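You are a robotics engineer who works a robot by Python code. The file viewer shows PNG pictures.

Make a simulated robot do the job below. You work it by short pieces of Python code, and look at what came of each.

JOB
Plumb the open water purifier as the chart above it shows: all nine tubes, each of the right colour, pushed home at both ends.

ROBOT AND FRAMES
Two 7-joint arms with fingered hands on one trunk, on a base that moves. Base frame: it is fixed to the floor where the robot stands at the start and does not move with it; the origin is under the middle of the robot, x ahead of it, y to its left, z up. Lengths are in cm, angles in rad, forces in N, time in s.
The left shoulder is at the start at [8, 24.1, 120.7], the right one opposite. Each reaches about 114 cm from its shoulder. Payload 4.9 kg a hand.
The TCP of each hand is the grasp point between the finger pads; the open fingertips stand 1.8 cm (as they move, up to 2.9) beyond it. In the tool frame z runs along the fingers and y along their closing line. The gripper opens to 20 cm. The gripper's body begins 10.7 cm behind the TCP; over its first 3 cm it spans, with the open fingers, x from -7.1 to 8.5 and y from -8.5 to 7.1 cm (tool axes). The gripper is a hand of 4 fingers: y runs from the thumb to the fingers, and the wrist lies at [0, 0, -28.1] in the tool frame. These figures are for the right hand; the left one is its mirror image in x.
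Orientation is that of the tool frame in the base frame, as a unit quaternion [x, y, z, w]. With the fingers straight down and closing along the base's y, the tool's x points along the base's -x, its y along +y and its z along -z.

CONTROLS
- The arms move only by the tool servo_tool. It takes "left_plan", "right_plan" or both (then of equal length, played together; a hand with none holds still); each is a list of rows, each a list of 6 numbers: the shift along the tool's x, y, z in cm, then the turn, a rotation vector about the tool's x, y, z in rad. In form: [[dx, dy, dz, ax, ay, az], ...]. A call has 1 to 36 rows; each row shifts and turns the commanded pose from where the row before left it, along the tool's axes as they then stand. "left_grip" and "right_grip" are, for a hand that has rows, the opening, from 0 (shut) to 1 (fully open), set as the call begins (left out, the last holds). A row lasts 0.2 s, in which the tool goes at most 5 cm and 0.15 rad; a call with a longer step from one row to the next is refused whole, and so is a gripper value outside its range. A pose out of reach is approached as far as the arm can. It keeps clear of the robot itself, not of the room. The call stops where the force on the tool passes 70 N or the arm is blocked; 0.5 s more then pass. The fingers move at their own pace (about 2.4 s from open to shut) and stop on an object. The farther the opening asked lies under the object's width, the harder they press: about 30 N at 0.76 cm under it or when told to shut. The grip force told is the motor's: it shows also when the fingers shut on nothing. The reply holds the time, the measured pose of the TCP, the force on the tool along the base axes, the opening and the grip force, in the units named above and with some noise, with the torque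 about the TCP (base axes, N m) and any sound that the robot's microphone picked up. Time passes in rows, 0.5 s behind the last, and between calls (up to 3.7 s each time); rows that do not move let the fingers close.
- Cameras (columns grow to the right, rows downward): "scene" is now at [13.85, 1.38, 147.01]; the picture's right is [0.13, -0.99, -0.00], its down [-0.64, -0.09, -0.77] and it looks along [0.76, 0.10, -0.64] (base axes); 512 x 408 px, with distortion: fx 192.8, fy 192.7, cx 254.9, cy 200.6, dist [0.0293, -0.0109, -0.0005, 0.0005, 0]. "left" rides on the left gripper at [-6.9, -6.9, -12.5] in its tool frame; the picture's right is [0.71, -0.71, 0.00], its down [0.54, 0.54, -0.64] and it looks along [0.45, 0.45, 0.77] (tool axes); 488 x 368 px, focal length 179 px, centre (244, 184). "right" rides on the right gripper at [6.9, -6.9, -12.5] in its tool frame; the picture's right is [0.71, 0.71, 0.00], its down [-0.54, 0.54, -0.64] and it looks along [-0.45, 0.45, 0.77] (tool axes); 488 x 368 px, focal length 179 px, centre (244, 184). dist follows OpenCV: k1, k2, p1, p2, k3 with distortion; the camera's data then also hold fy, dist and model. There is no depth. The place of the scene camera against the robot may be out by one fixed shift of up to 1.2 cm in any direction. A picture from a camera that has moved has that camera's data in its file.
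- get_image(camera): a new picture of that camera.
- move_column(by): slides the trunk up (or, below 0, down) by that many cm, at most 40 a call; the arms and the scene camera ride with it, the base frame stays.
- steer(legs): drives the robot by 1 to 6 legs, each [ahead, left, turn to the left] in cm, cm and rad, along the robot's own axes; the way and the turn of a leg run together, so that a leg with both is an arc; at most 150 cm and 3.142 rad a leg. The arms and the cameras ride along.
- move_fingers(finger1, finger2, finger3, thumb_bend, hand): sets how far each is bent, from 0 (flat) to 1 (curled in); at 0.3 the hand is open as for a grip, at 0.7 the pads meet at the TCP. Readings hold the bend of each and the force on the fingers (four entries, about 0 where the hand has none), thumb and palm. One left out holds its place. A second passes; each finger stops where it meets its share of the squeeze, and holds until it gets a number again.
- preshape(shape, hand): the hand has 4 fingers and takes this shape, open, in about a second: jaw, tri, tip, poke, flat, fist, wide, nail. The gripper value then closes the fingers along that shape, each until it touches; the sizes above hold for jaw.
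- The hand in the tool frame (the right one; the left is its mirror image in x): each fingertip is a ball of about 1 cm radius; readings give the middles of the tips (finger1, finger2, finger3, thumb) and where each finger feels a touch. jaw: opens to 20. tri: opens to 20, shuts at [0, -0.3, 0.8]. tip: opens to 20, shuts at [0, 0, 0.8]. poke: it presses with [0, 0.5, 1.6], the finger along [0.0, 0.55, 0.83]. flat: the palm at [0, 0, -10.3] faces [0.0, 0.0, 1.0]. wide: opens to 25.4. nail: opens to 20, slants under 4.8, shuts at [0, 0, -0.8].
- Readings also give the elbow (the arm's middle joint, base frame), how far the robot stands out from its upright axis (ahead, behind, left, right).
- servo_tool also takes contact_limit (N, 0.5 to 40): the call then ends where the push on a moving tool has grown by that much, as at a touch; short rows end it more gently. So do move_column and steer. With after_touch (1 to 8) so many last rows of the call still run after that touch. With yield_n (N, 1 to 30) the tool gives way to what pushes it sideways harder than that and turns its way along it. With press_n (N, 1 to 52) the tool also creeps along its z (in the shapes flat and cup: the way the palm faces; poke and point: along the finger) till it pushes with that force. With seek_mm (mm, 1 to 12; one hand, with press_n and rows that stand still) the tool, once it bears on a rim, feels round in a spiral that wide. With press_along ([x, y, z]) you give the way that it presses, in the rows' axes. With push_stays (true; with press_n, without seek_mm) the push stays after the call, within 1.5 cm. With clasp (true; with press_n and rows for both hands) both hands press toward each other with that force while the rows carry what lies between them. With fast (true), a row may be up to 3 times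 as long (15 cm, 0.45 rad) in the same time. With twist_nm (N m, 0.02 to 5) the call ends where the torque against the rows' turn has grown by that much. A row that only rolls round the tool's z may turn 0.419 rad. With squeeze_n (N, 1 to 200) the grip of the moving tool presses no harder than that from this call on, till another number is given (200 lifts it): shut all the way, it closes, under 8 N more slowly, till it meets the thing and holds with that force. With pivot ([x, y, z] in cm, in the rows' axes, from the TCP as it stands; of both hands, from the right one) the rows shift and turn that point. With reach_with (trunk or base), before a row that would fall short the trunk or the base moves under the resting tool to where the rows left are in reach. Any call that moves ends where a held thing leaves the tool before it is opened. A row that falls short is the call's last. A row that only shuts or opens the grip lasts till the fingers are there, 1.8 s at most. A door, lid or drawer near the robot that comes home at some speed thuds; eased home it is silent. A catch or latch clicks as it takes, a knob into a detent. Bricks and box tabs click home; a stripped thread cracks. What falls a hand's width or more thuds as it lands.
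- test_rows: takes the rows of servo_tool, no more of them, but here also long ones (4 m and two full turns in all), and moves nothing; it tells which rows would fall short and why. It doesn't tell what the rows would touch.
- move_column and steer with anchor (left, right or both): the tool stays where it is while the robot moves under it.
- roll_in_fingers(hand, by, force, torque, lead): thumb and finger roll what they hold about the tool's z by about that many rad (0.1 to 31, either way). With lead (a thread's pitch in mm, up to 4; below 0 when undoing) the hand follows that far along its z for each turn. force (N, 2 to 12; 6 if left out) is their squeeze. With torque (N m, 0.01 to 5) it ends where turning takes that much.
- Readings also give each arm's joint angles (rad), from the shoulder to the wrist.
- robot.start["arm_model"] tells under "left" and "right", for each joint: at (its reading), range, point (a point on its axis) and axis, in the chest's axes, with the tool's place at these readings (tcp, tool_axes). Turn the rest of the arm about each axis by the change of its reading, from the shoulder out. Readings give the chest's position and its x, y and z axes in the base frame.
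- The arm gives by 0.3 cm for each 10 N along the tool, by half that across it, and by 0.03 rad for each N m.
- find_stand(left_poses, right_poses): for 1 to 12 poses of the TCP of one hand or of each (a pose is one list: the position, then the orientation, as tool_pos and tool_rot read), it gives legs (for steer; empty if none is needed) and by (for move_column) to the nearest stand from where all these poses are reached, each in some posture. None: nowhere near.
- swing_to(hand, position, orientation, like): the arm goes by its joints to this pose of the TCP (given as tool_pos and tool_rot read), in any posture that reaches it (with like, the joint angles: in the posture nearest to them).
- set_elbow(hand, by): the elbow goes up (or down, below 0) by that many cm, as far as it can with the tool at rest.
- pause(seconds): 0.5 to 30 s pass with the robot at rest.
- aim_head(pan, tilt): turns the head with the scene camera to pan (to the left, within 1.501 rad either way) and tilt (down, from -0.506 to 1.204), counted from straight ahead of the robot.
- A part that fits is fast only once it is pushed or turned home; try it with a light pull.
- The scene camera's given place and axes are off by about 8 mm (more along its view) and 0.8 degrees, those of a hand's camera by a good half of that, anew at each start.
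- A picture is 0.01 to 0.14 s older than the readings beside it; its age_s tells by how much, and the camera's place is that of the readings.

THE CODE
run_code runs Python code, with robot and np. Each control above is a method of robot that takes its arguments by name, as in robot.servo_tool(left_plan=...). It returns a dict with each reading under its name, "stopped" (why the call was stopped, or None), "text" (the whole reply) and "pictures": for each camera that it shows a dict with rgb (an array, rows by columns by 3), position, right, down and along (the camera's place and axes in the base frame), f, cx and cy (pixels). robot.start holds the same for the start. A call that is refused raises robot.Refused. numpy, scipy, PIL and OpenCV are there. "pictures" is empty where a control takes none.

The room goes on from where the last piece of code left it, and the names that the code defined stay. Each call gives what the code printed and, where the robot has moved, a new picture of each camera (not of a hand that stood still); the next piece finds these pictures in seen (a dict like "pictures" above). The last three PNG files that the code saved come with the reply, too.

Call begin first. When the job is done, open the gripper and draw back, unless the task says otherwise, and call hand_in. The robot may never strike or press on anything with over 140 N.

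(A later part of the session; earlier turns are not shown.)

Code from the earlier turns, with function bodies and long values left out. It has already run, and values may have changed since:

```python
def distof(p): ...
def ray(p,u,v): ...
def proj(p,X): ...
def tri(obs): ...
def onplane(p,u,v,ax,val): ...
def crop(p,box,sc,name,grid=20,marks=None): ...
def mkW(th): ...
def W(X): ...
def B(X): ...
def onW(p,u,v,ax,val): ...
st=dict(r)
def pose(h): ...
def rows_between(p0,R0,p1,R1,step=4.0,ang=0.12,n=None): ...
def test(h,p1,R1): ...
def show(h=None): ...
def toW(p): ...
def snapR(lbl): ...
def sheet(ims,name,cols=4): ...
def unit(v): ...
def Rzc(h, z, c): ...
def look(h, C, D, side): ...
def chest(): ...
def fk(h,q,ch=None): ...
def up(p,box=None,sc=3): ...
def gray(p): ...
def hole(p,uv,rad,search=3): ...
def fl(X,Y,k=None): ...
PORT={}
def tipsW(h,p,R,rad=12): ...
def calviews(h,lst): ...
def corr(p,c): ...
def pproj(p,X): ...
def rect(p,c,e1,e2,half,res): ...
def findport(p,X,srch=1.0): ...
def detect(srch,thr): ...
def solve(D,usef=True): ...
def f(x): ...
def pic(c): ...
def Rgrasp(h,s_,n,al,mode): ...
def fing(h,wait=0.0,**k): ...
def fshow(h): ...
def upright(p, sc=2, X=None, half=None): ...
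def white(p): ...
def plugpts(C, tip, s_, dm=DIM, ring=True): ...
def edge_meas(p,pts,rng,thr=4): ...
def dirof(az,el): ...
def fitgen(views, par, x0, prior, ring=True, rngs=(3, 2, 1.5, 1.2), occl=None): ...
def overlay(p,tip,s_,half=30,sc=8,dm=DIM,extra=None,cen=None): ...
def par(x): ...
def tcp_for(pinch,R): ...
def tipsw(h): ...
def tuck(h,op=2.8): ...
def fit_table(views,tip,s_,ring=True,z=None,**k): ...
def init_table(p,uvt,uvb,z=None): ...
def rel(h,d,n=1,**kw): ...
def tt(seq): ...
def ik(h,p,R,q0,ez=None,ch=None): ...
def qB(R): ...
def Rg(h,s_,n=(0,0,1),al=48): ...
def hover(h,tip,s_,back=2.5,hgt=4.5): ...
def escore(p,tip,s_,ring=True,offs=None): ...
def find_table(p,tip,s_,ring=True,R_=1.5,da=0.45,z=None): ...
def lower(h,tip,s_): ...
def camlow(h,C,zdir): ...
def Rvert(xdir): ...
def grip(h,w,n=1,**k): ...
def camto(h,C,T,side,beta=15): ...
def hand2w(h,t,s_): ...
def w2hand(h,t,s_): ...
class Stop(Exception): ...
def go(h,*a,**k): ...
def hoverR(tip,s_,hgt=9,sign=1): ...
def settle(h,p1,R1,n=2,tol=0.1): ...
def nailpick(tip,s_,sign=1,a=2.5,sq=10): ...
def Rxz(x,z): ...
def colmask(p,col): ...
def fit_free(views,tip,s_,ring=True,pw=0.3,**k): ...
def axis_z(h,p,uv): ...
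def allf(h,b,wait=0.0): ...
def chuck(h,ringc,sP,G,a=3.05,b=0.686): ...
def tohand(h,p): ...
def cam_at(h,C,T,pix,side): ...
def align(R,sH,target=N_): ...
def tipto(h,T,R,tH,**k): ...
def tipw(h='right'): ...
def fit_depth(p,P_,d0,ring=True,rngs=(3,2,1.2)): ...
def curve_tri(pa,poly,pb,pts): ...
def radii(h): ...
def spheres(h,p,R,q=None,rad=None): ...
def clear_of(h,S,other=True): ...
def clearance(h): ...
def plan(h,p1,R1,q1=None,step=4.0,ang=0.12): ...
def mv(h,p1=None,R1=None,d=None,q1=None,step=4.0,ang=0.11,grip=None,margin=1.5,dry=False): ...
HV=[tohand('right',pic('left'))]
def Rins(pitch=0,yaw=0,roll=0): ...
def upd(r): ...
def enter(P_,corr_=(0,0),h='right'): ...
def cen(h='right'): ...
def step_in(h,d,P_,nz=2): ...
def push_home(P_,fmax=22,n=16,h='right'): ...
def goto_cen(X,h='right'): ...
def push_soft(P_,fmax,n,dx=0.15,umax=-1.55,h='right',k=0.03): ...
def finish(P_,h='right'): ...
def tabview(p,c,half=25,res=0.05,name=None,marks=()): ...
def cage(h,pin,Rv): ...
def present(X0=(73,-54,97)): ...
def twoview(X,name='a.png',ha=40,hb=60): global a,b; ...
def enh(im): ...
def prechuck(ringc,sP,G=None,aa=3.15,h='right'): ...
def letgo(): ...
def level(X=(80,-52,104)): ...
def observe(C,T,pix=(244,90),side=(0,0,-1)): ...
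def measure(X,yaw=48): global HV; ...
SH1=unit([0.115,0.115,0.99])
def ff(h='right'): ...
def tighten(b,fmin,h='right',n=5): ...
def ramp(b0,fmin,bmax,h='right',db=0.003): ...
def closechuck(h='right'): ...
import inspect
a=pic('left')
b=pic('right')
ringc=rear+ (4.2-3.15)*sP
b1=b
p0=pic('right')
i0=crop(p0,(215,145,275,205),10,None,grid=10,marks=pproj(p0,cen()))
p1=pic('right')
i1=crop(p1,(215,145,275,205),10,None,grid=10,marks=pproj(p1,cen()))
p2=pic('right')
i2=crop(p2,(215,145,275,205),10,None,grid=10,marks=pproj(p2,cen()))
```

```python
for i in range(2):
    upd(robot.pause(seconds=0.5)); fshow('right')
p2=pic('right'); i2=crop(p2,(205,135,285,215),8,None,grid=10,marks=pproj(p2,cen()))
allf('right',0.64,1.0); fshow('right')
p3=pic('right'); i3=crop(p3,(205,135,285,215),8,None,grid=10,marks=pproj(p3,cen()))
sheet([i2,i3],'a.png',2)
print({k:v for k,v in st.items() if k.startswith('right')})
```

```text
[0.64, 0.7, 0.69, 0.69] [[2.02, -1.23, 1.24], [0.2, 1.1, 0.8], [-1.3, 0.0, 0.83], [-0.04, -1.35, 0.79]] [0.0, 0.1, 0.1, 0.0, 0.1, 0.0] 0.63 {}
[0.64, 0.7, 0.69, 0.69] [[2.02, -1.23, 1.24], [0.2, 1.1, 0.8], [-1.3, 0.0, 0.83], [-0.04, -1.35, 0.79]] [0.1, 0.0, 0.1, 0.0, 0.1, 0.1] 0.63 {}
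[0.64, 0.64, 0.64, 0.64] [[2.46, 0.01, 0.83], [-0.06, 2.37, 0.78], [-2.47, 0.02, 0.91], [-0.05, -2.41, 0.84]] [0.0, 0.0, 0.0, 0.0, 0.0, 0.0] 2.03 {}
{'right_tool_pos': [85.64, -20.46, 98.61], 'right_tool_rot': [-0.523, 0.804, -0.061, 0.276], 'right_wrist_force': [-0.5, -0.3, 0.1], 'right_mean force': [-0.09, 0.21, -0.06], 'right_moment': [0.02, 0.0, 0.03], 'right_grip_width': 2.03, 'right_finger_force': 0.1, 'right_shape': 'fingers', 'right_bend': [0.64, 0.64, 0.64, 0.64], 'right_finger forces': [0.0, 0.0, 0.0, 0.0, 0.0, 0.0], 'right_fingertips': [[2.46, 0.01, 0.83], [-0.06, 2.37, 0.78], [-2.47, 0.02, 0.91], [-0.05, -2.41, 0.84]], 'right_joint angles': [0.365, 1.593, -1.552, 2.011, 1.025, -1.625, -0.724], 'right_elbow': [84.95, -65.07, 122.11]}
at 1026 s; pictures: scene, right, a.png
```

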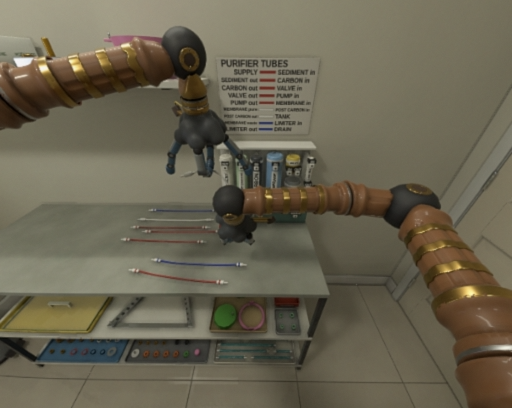

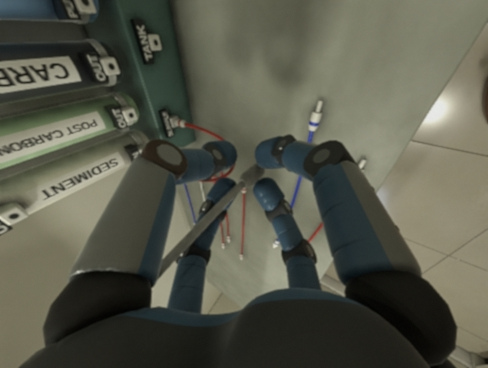

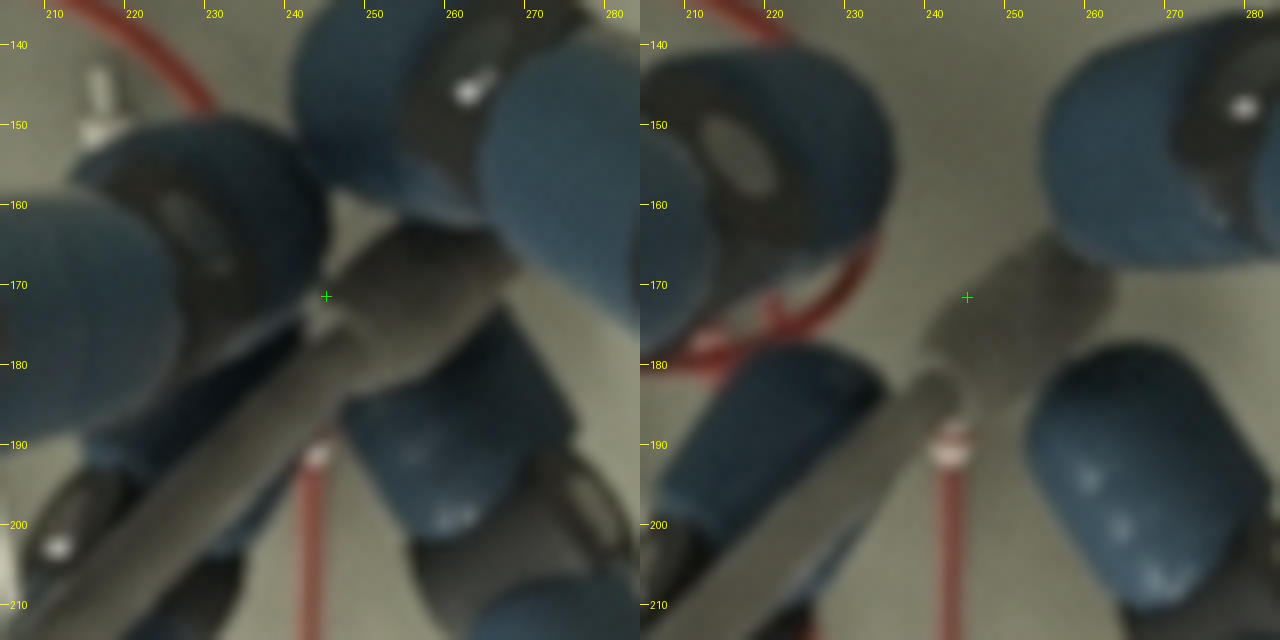

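```python
grip('right',4.5,3); upd(robot.pause(seconds=1.5))
twoview([72.9,-49.7,98.3],ha=25,hb=30)
print(cen()); fshow('right')
```

```text
[ 72.95 -50.    97.9 ]
[0.61, 0.61, 0.61, 0.61] [[3.21, 0.01, 0.83], [-0.06, 3.12, 0.8], [-3.2, -0.01, 0.93], [0.02, -3.25, 0.82]] [0.0, 0.0, 0.0, 0.0, 0.0, 0.0] 4.38 {}
at 1030 s; pictures: scene, right, a.png
```

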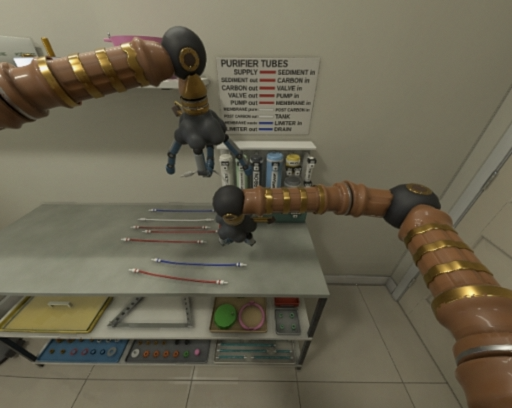

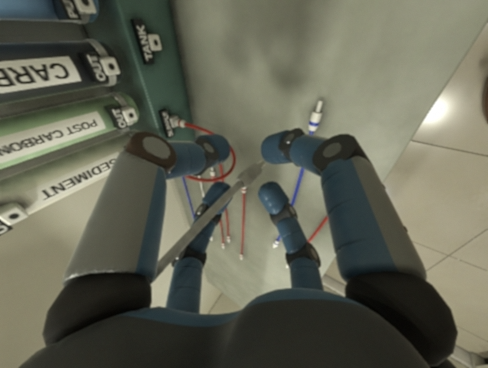

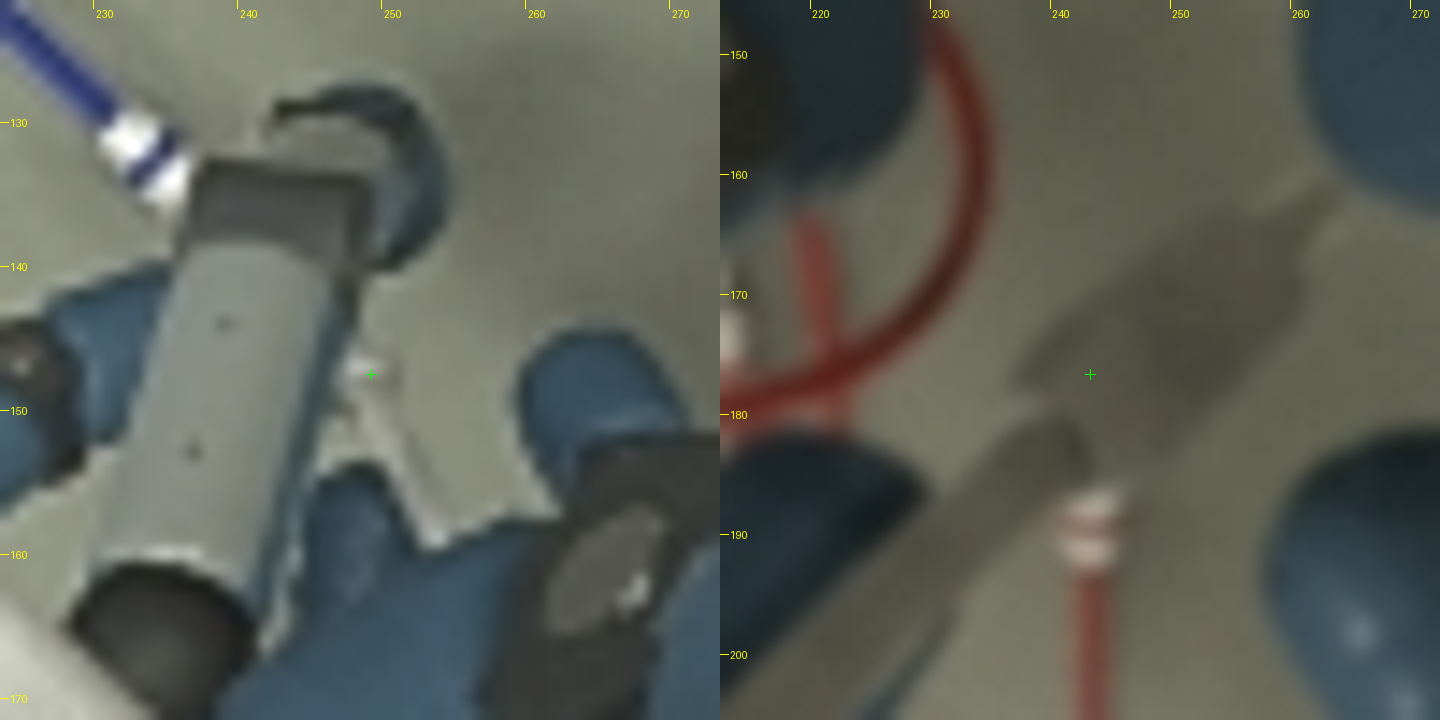

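```python
rear,e=tri([(a,249,149),(b,240.5,183)]); print(rear,e)
X=rear+1.15*unit([-0.03,0,-1]); goto_cen(X); upd(robot.pause(seconds=0.7)); print(cen(),X)
def snap_(): 
    p=pic('right'); return crop(p,(220,150,270,200),8,None,grid=10,marks=pproj(p,cen()))
ims=[snap_()]
for bb in (0.66,0.674,0.68,0.685,0.689):
    allf('right',bb,0.6); print(bb,ff(),radii('right'),st.get('right_touch')); ims.append(snap_())
    if ff().mean()>3: break
sheet(ims,'a.png',3)
```

```text
[ 72.69 -49.6   99.09] [array([ 0., -0.]), array([0., 0.])]
[ 72.68 -49.57  97.94] [ 72.65 -49.6   97.94]
0.66 [0. 0. 0. 0.] [2.04 2.01 2.04 2.03] None
0.674 [0.  0.1 0.1 0.2] [1.64 1.8  1.82 1.74] None
0.68 [3.7 5.  4.4 5.5] [1.49 1.56 1.51 1.48] [[0.82, -0.01, 1.1], [0.07, 0.77, 0.94], [-0.7, -0.02, 0.58], [-0.12, -0.7, 0.57]]
at 1036 s; pictures: scene, right, a.png
```

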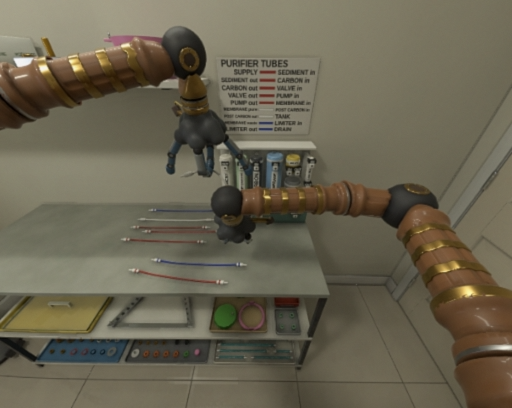

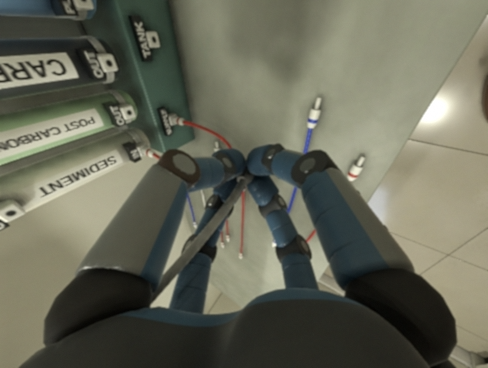

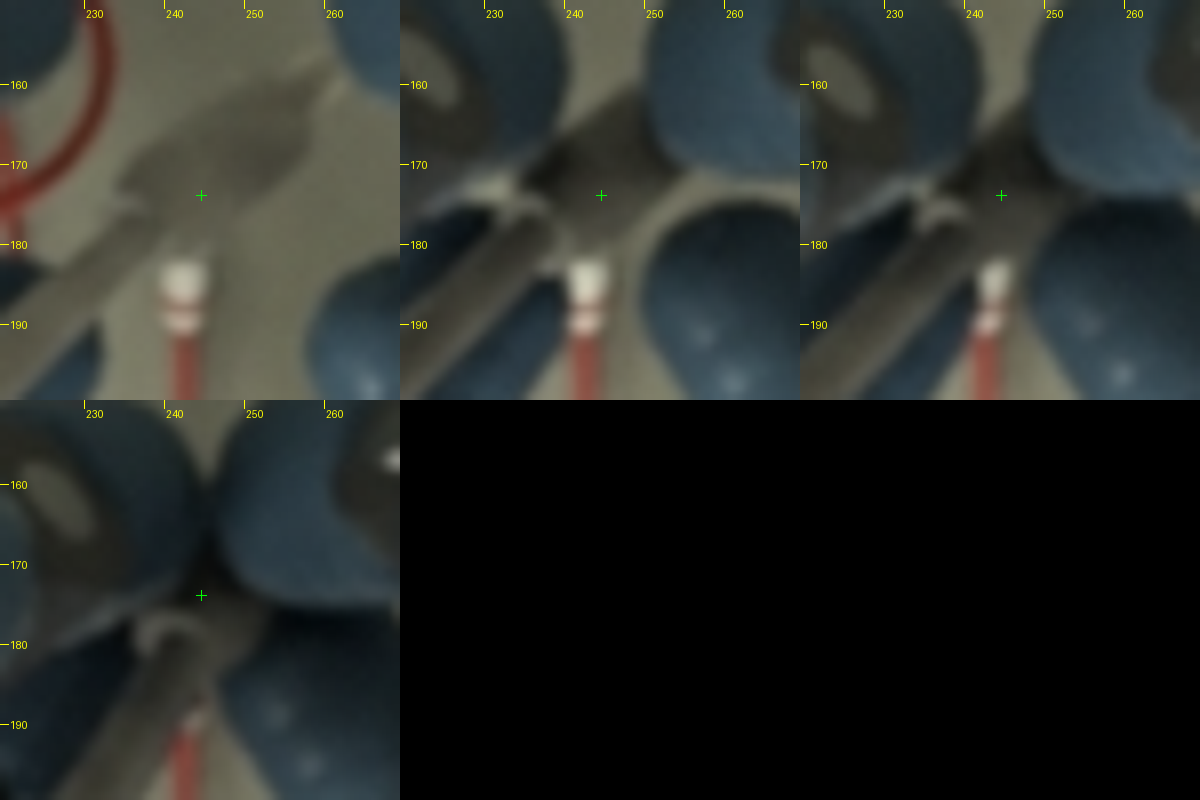

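```python
ims=[snap_()]
for i in range(3):
    upd(robot.pause(seconds=1.5)); print(ff(),radii('right'),st.get('right_touch')); ims.append(snap_())
sheet(ims,'a.png',4)
```

```text
[3.6 5.  4.5 5.6] [1.49 1.56 1.51 1.48] [[0.8, -0.02, 1.05], [0.13, 0.83, 0.9], [-0.68, 0.02, 0.61], [-0.11, -0.74, 0.63]]
[3.7 5.1 4.5 5.6] [1.49 1.56 1.51 1.48] [[0.8, 0.07, 1.06], [0.1, 0.81, 0.91], [-0.7, 0.03, 0.59], [-0.06, -0.72, 0.5]]
[3.6 5.  4.4 5.6] [1.49 1.56 1.51 1.48] [[0.79, -0.02, 0.98], [0.13, 0.85, 0.87], [-0.67, -0.03, 0.59], [-0.09, -0.67, 0.61]]
at 1040 s; pictures: scene, a.png
```

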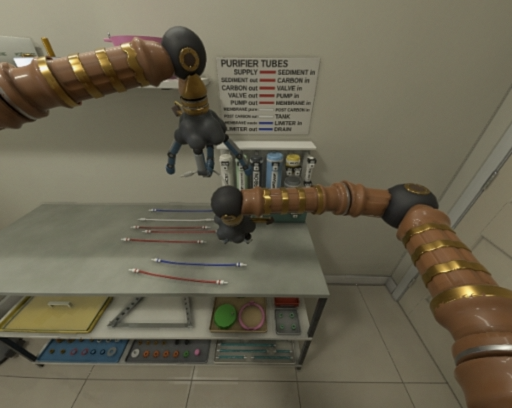

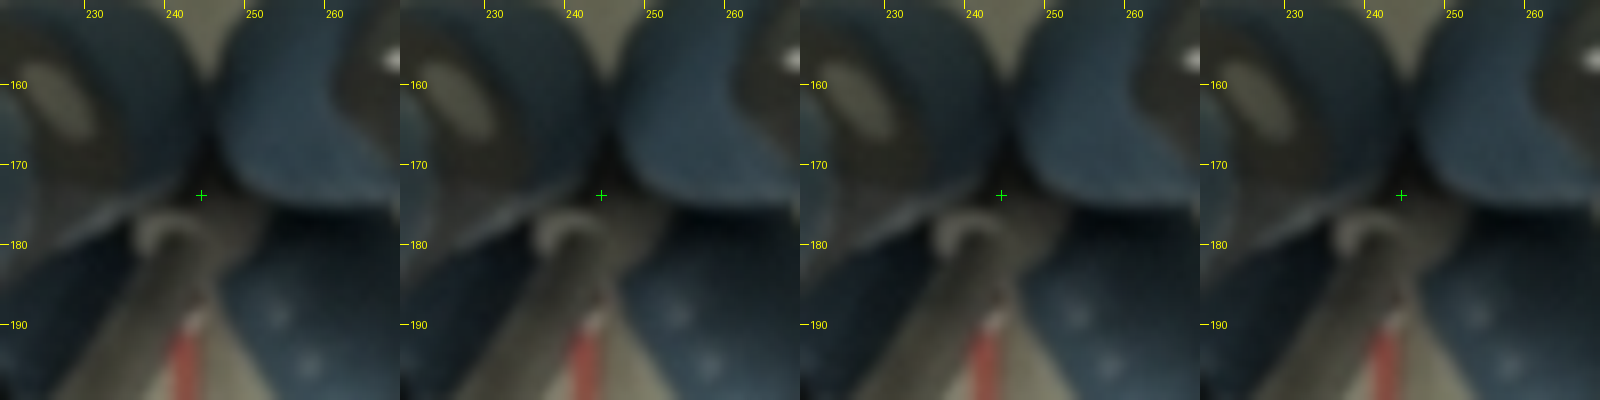

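```python
def closechuck(h='right',name='a.png'):
    ims=[snap_()]
    for bb in (0.66,0.673,0.677,0.68,0.683,0.686):
        allf(h,bb,0.6); print(bb,ff(h),radii(h))
        if bb>0.67: ims.append(snap_())
        if ff(h).mean()>2.8 and ff(h).min()>1.5: break
    upd(robot.pause(seconds=1.0)); print(ff(h),st.get('right_touch')); ims.append(snap_())
    sheet(ims,name,4)
letgo(); level((80,-52,104)); measure((80,-52,104))
```

```text
[0.68, 0.68, 0.68, 0.68] [[1.49, 0.01, 0.78], [-0.01, 1.56, 0.83], [-1.51, -0.02, 0.8], [-0.01, -1.56, 0.77]] [3.7, 5.0, 4.5, 0.0, 5.5, 0.1] 0.6 {'right_touch': [[0.82, 0.0, 1.02], [0.07, 0.82, 0.9], [-0.72, 0.05, 0.59], [0.0, -0.67, 0.62]]}
[0.68, 0.68, 0.68, 0.68] [[1.49, 0.01, 0.78], [-0.01, 1.56, 0.83], [-1.51, -0.02, 0.8], [-0.01, -1.43, 0.72]] [3.8, 4.9, 4.5, 0.1, 5.3, 0.0] 0.59 {'right_touch': [[0.77, 0.03, 0.9], [0.15, 0.77, 0.88], [-0.69, 0.05, 0.59], [-0.12, -0.74, 0.62]]}
[0.68, 0.68, 0.68, 0.68] [[1.49, 0.01, 0.78], [-0.01, 1.56, 0.83], [-1.31, -0.14, 0.8], [-0.01, -1.43, 0.72]] [4.0, 4.3, 4.4, 0.0, 5.0, 0.0] 0.6 {'right_touch': [[0.8, 0.02, 0.87], [0.1, 0.67, 0.92], [-0.7, -0.03, 0.66], [0.03, -0.68, 0.55]]}
at 1071 s; pictures: scene, right, left, a.png
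```

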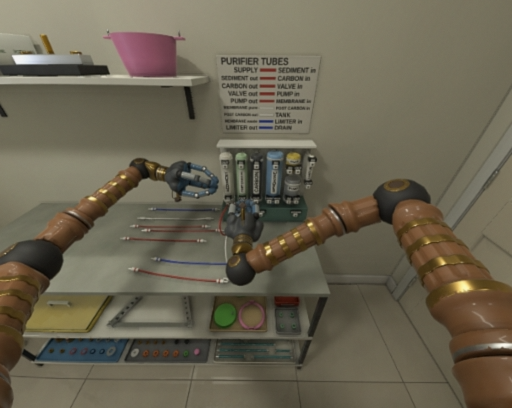

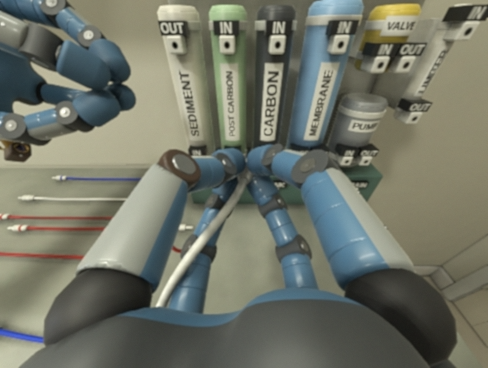

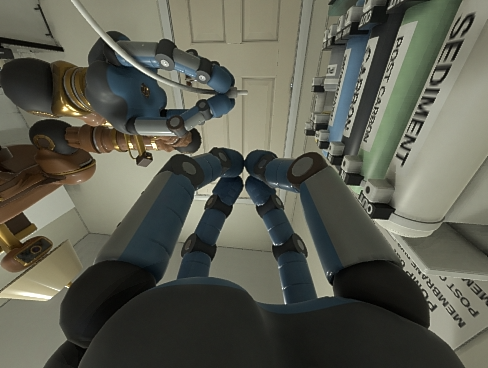

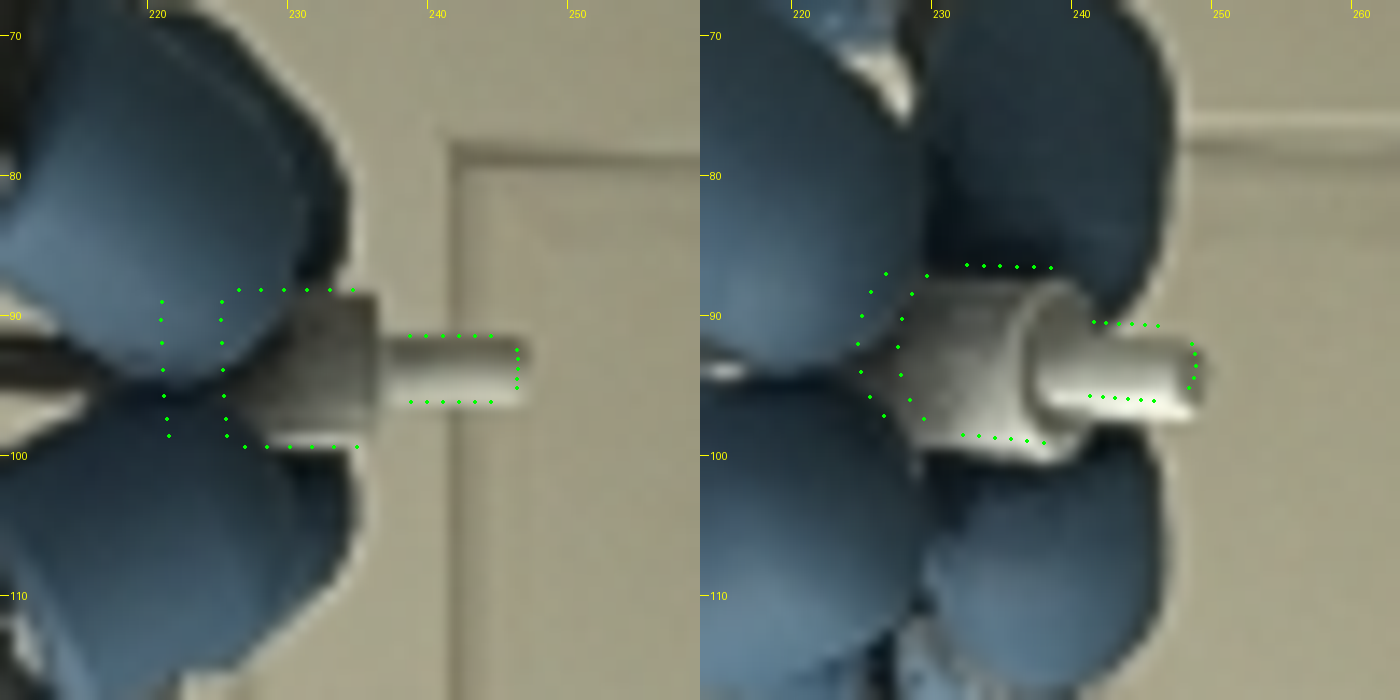

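```python
t_,e=tri([(HV[0],247,94),(HV[1],247.7,94.6)]); s_,e2=tri([(HV[0],236.4,94.1),(HV[1],238.7,94.0)]); print(t_,e,s_,e2,unit(t_-s_))
tH=t_; sH=unit(unit(t_-np.array([0,0,0.85]))+SH1); print(tH,sH)
P_=np.array(PORT['pc_out'])
GA_=Rins(9,0,0)
mv('right',[78,-53,101],GA_,step=2)
observe(P_+[-10,26,3],P_+[-1,0,0])
mv('right',P_+[-7,0,1]-GA_@tH,GA_,step=2)
mv('right',P_+[-1.2,0,0]-GA_@tH,GA_,step=1,margin=0.3); settle('right',P_+[-1.2,0,0]-GA_@tH,GA_)
upd(robot.pause(seconds=0.5)); print(tipw()-P_, ff())
overlay(pic('left'),*hand2w('right',tH,sH),extra=[P_],cen=P_+[-1,0,0],half=30,sc=12).save('a.png')
```

```text
[0.39 0.3  3.94] [array([0. , 0.4]), array([ 0. , -0.4])] [0.15 0.07 2.51] [array([0. , 0.3]), array([ 0. , -0.4])] [0.16 0.16 0.97]
[0.39 0.3  3.94] [0.12 0.11 0.99]
[-1.23  0.13  0.12] [4.  4.3 4.4 4.9]
at 1079 s; pictures: scene, right, left, a.png
```

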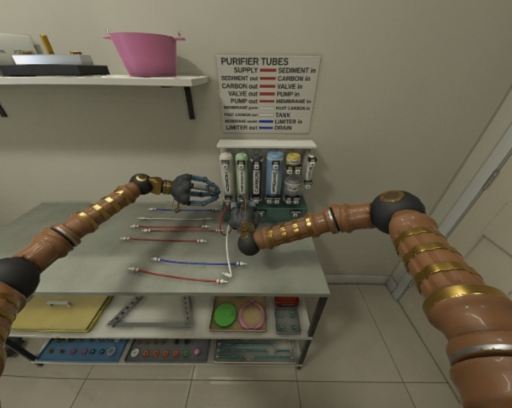

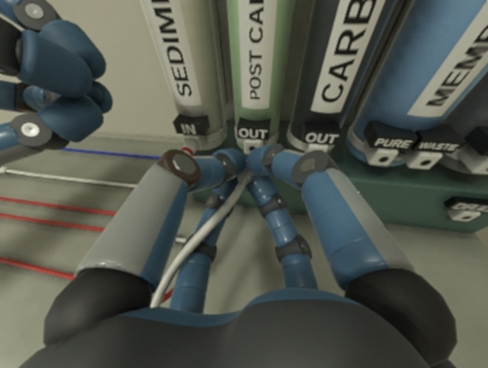

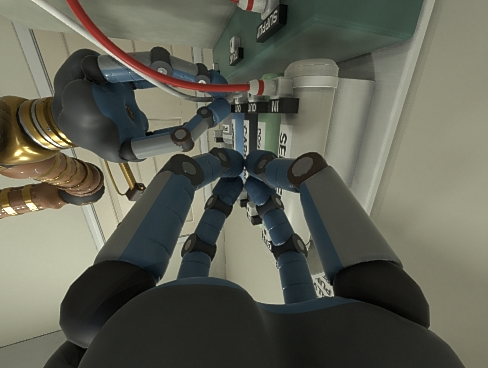

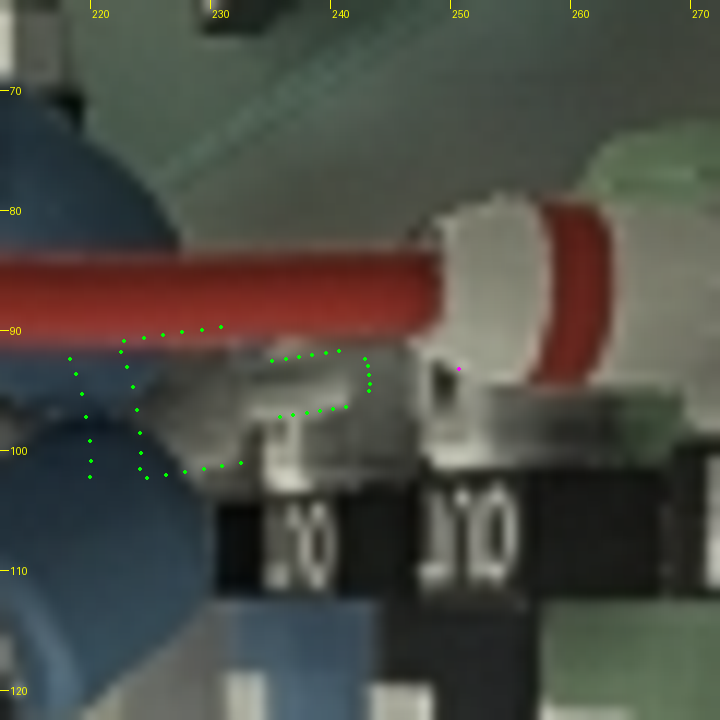

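```python
observe(P_+[-10,26,8],P_+[-1,0,0])
i0=overlay(pic('left'),*hand2w('right',tH,sH),extra=[P_],cen=P_+[-1,0,0],half=25,sc=12)
d=tipw()-P_; print(d)
print(enter(P_,(-d[1],-d[2])))
i1=overlay(pic('left'),*hand2w('right',tH,sH),extra=[P_],cen=P_+[-1,0,0],half=25,sc=12)
sheet([i0,i1],'a.png',2)
```

```text
[-1.25  0.14  0.15]
STOPPED: stopped in row 15 (right hand): the force on the tool changed by as much as was asked; the commanded pose now lies on the row's line, as far along as the tool got
[-3.21 -0.15  0.35] [-1.41 -0.01  0.17] [4.4, 4.8, 4.9, 5.3]
(np.float64(-0.1095241878009432), array([-1.41, -0.01,  0.17]))
at 1085 s; pictures: scene, right, left, a.png
```

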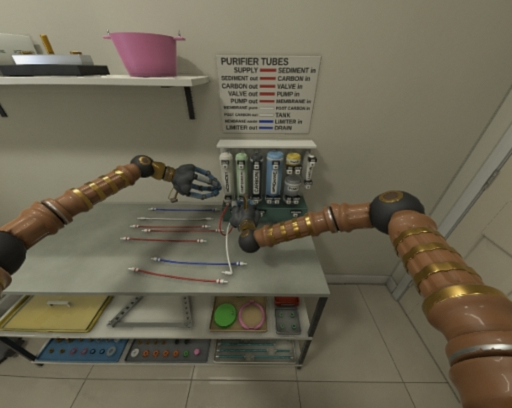

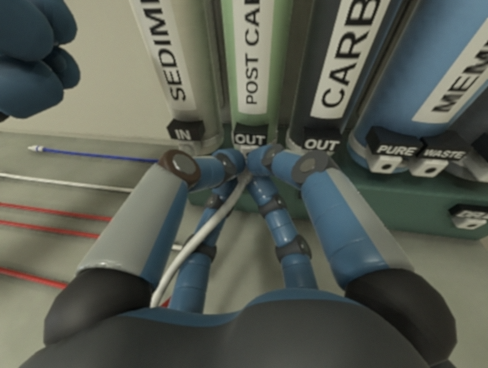

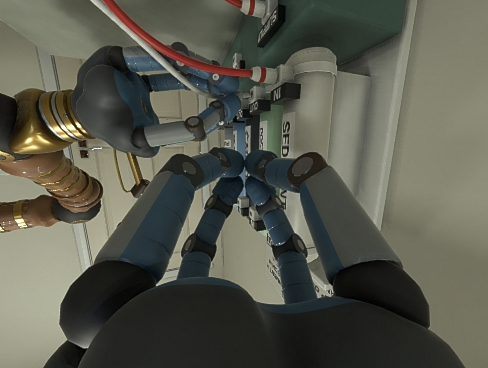

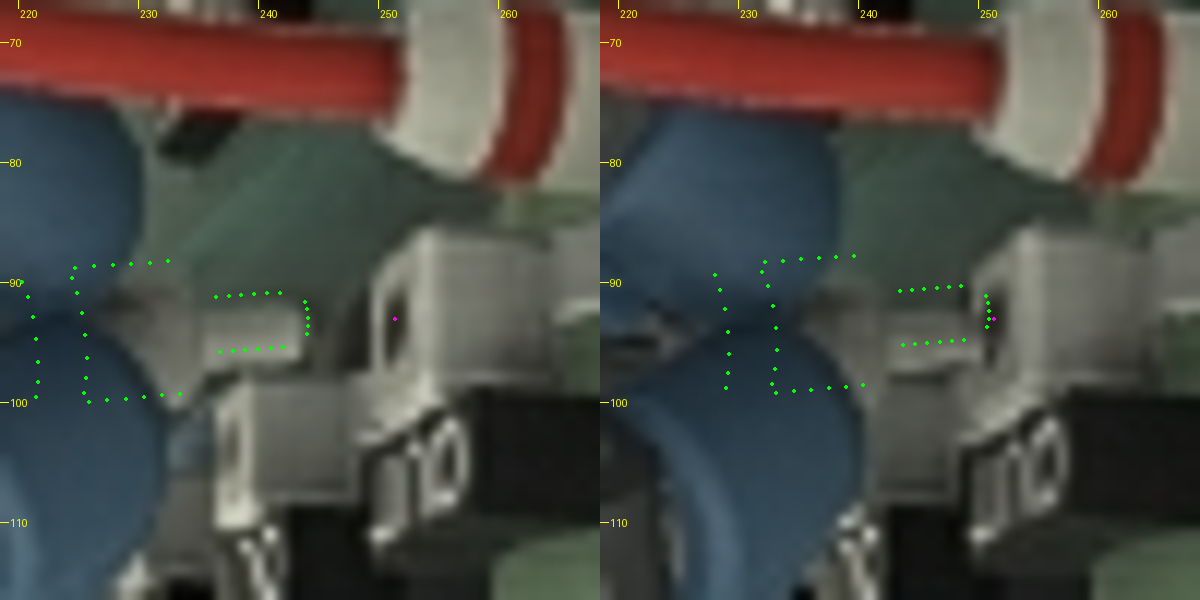

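```python
rel('right',[-0.5,0,0],2); rel('right',[0,0,-0.22],1); upd(robot.pause(seconds=0.5))
i0=overlay(pic('left'),*hand2w('right',tH,sH),extra=[P_],cen=P_+[-1,0,0],half=25,sc=12); print(tipw()-P_)
d=tipw()-P_
r=rel('right',[0.75-d[0],0,0],int((0.75-d[0])/0.08),contact_limit=4.5)
F,r=step_in('right',[0,0,0],P_); print(tipw()-P_)
i1=overlay(pic('left'),*hand2w('right',tH,sH),extra=[P_],cen=P_+[-1,0,0],half=25,sc=12)
sheet([i0,i1],'a.png',2)
```

```text
[-0.47 -0.04 -0.12]
STOPPED: stopped in row 8 (right hand): the force on the tool changed by as much as was asked; the commanded pose now lies on the row's line, as far along as the tool got
[-3.09 -0.21  0.25] [-1.53  0.21 -0.49] [4.2, 5.0, 4.9, 5.4]
[ 0.01 -0.19 -0.21]
at 1090 s; pictures: scene, a.png
```

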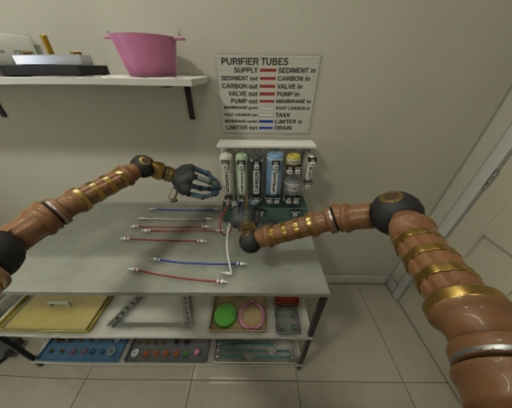

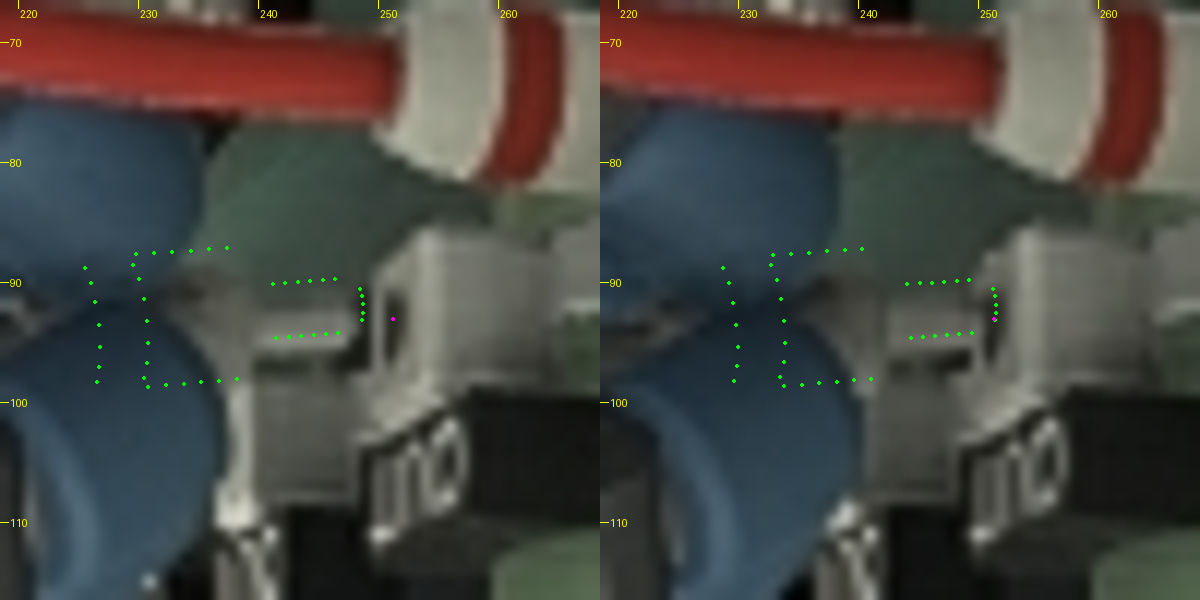

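```python
rel('right',[-0.45,0,0],2); rel('right',[0,0.2,0.03],1); upd(robot.pause(seconds=0.5))
i0=overlay(pic('left'),*hand2w('right',tH,sH),extra=[P_],cen=P_+[-1,0,0],half=25,sc=12); print(tipw()-P_)
d=tipw()-P_
r=rel('right',[0.75-d[0],0,0],int((0.75-d[0])/0.08),contact_limit=4.5)
F,r=step_in('right',[0,0,0],P_); print(tipw()-P_)
i1=overlay(pic('left'),*hand2w('right',tH,sH),extra=[P_],cen=P_+[-1,0,0],half=25,sc=12)
sheet([i0,i1],'a.png',2)
```

```text
[-0.48  0.22 -0.14]
STOPPED: stopped in row 11 (right hand): the force on the tool changed by as much as was asked; the commanded pose now lies on the row's line, as far along as the tool got
[-2.98  0.16  0.38] [ 0.25  0.09 -0.03] [1.7, 1.8, 1.4, 1.8]
[ 0.12  0.17 -0.08]
at 1096 s; pictures: scene, right, a.png
```

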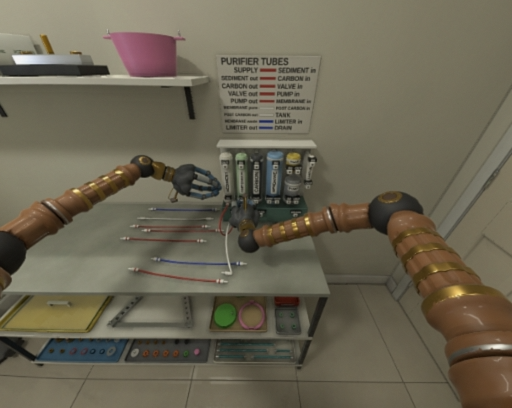

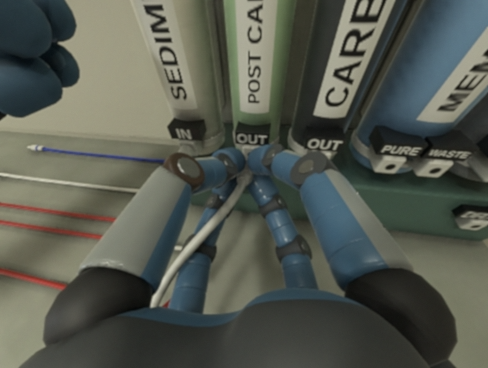

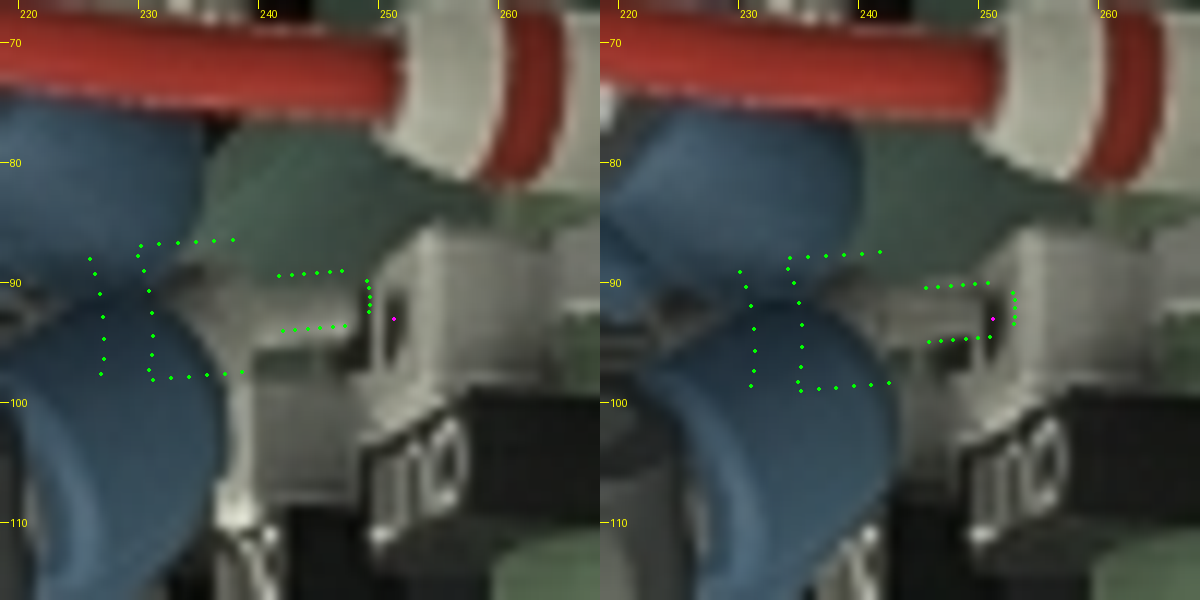

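```python
j0=snap_(); fshow('right')
rel('right',[-0.9,0,0],3); upd(robot.pause(seconds=0.5)); fshow('right')
j1=snap_()
pl=pic('left'); i1=overlay(pl,*hand2w('right',tH,sH),extra=[P_],cen=P_+[-1.5,0,0],half=25,sc=12)
sheet([j0,j1,i1],'a.png',3); print(tipw()-P_)
```

```text
[0.67, 0.68, 0.68, 0.69] [[1.63, 0.04, 0.83], [0.03, 1.64, 0.8], [-1.5, -0.15, 0.78], [-0.02, -1.46, 0.93]] [1.7, 1.8, 1.4, 0.1, 1.8, 0.0] 0.68 {'right_touch': [[0.82, 0.01, 0.94], [-0.01, 0.78, 1.04], [-0.61, -0.13, 0.73], [0.0, -0.76, 0.82]]}
[0.7, 0.67, 0.67, 0.68] [[1.24, -0.04, 0.58], [0.69, 1.48, 1.03], [-1.62, -0.18, 0.97], [-0.05, -1.3, 0.83]] [0.0, 0.0, 1.5, 0.1, 1.0, 0.0] 0.29 {'right_touch': [None, None, [-0.96, -0.09, 0.82], [0.07, -0.67, 0.63]]}
[-0.83  0.28 -0.15]
at 1102 s; pictures: scene, right, a.png
```

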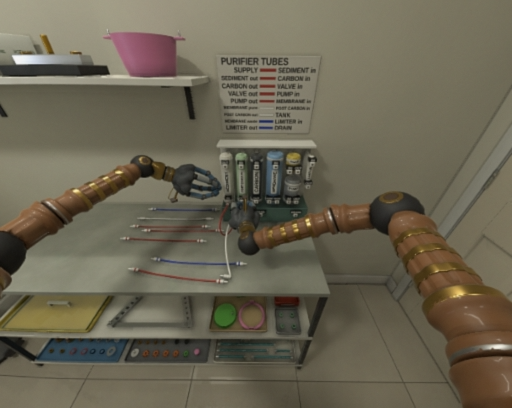

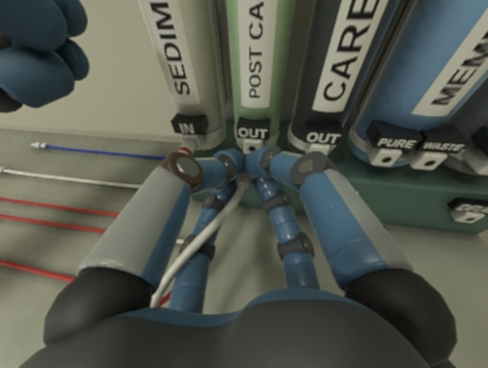

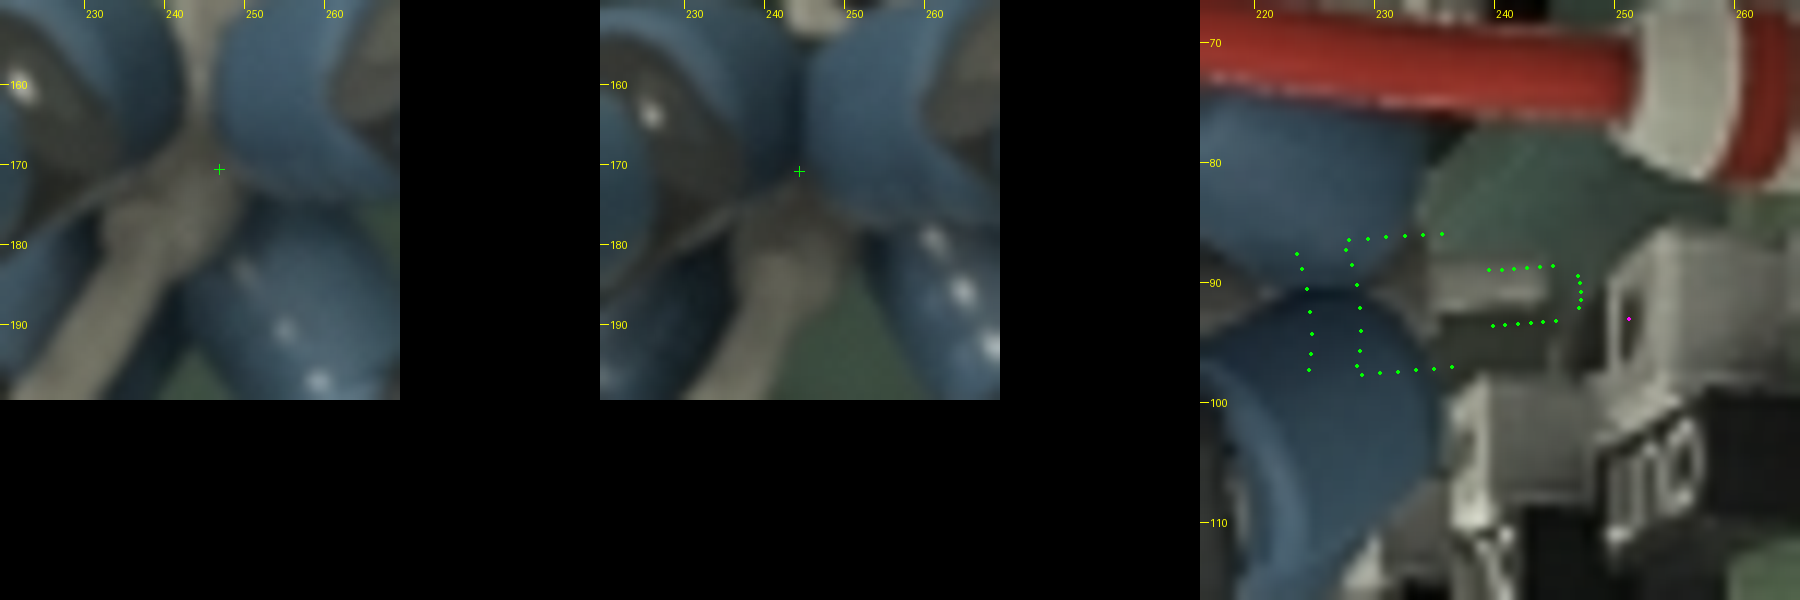

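```python
ims=[]
for i in range(2):
    upd(robot.pause(seconds=0.5)); fshow('right'); ims.append(snap_())
pl=pic('left'); ims.append(overlay(pl,*hand2w('right',tH,sH),extra=[P_],cen=P_+[-2.5,0,0],half=30,sc=10))
sheet(ims,'a.png',3)
```

```text
[0.7, 0.68, 0.67, 0.67] [[1.16, -0.06, 0.7], [0.52, 1.39, 0.92], [-1.59, -0.34, 0.77], [-0.03, -1.44, 0.72]] [2.7, 3.3, 2.4, 0.0, 1.0, 0.0] 0.31 {'right_touch': [[0.62, 0.15, 0.86], [0.38, 0.69, 0.91], [-0.89, -0.17, 0.72], [0.08, -0.7, 0.72]]}
[0.7, 0.68, 0.67, 0.67] [[1.16, -0.06, 0.7], [0.52, 1.39, 0.92], [-1.59, -0.34, 0.77], [-0.03, -1.44, 0.72]] [2.7, 3.3, 2.5, 0.1, 1.1, 0.0] 0.31 {'right_touch': [[0.65, 0.2, 0.85], [0.42, 0.69, 0.87], [-0.91, -0.24, 0.7], [-0.02, -0.65, 0.74]]}
at 1105 s; pictures: scene, a.png
```

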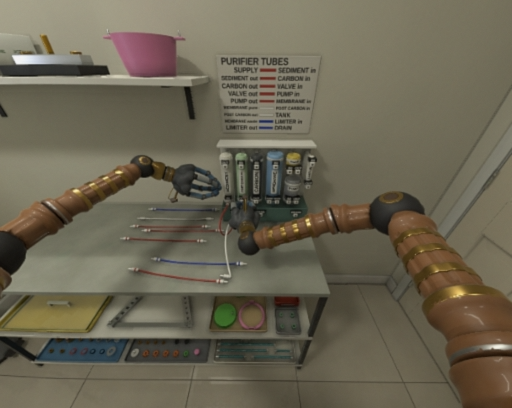

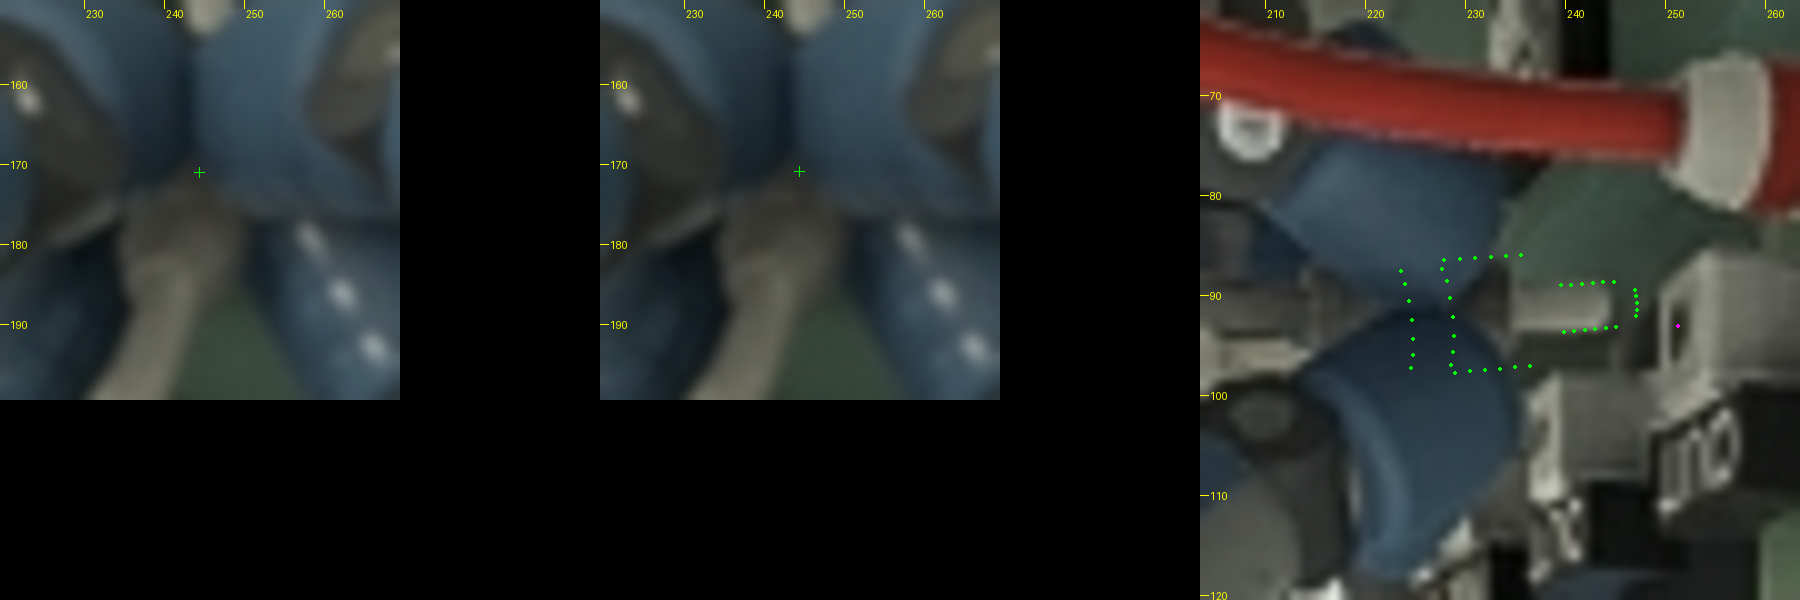

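```python
V1=pic('left')
pL,RL=cam_at('left',P_+[-10,19,19],P_+[-1,0,0],(244,90),(0,0,-1)); print(pL); mv('left',pL,RL,dry=True)
observe(P_+[-10,19,19],P_+[-1,0,0]); V2=pic('left'); pr=pic('right')
sheet([overlay(p,*hand2w('right',tH,sH),extra=[P_],cen=P_+[-1,0,0],half=20,sc=15) for p in (V1,V2,pr)],'a.png',3); fshow('right')
```

```text
[ 94.31 -44.25 108.53]
[ 0.51  1.42 -1.03  1.2  -1.62  1.46  1.85] {'table': np.float64(22.6), 'shelf': np.float64(5.3), 'pur': np.float64(-1.2), 'wall': np.float64(15.1), 'hand': np.float64(5.6)} None
Traceback (most recent call last):
  File "code123", line 4, in <module>
    observe(P_+[-10,19,19],P_+[-1,0,0]); V2=pic('left'); pr=pic('right')
    ~~~~~~~^^^^^^^^^^^^^^^^^^^^^^^^^^^^
  File "code99", line 15, in observe
    mv('left',pL,RL,step=2); upd(robot.pause(seconds=0.5))
    ~~^^^^^^^^^^^^^^^^^^^^^
  File "code86", line 54, in mv
    if bad or short: raise Stop(f'{h} plan refused: {bad} {short} q={q}')
                     ^^^^^^^^^^^^^^^^^^^^^^^^^^^^^^^^^^^^^^^^^^^^^^^^^^^^
Stop: left plan refused: {'pur': np.float64(-1.2)} None q=[ 0.51  1.42 -1.03  1.2  -1.62  1.46  1.85]
at 1105 s; pictures: scene
```

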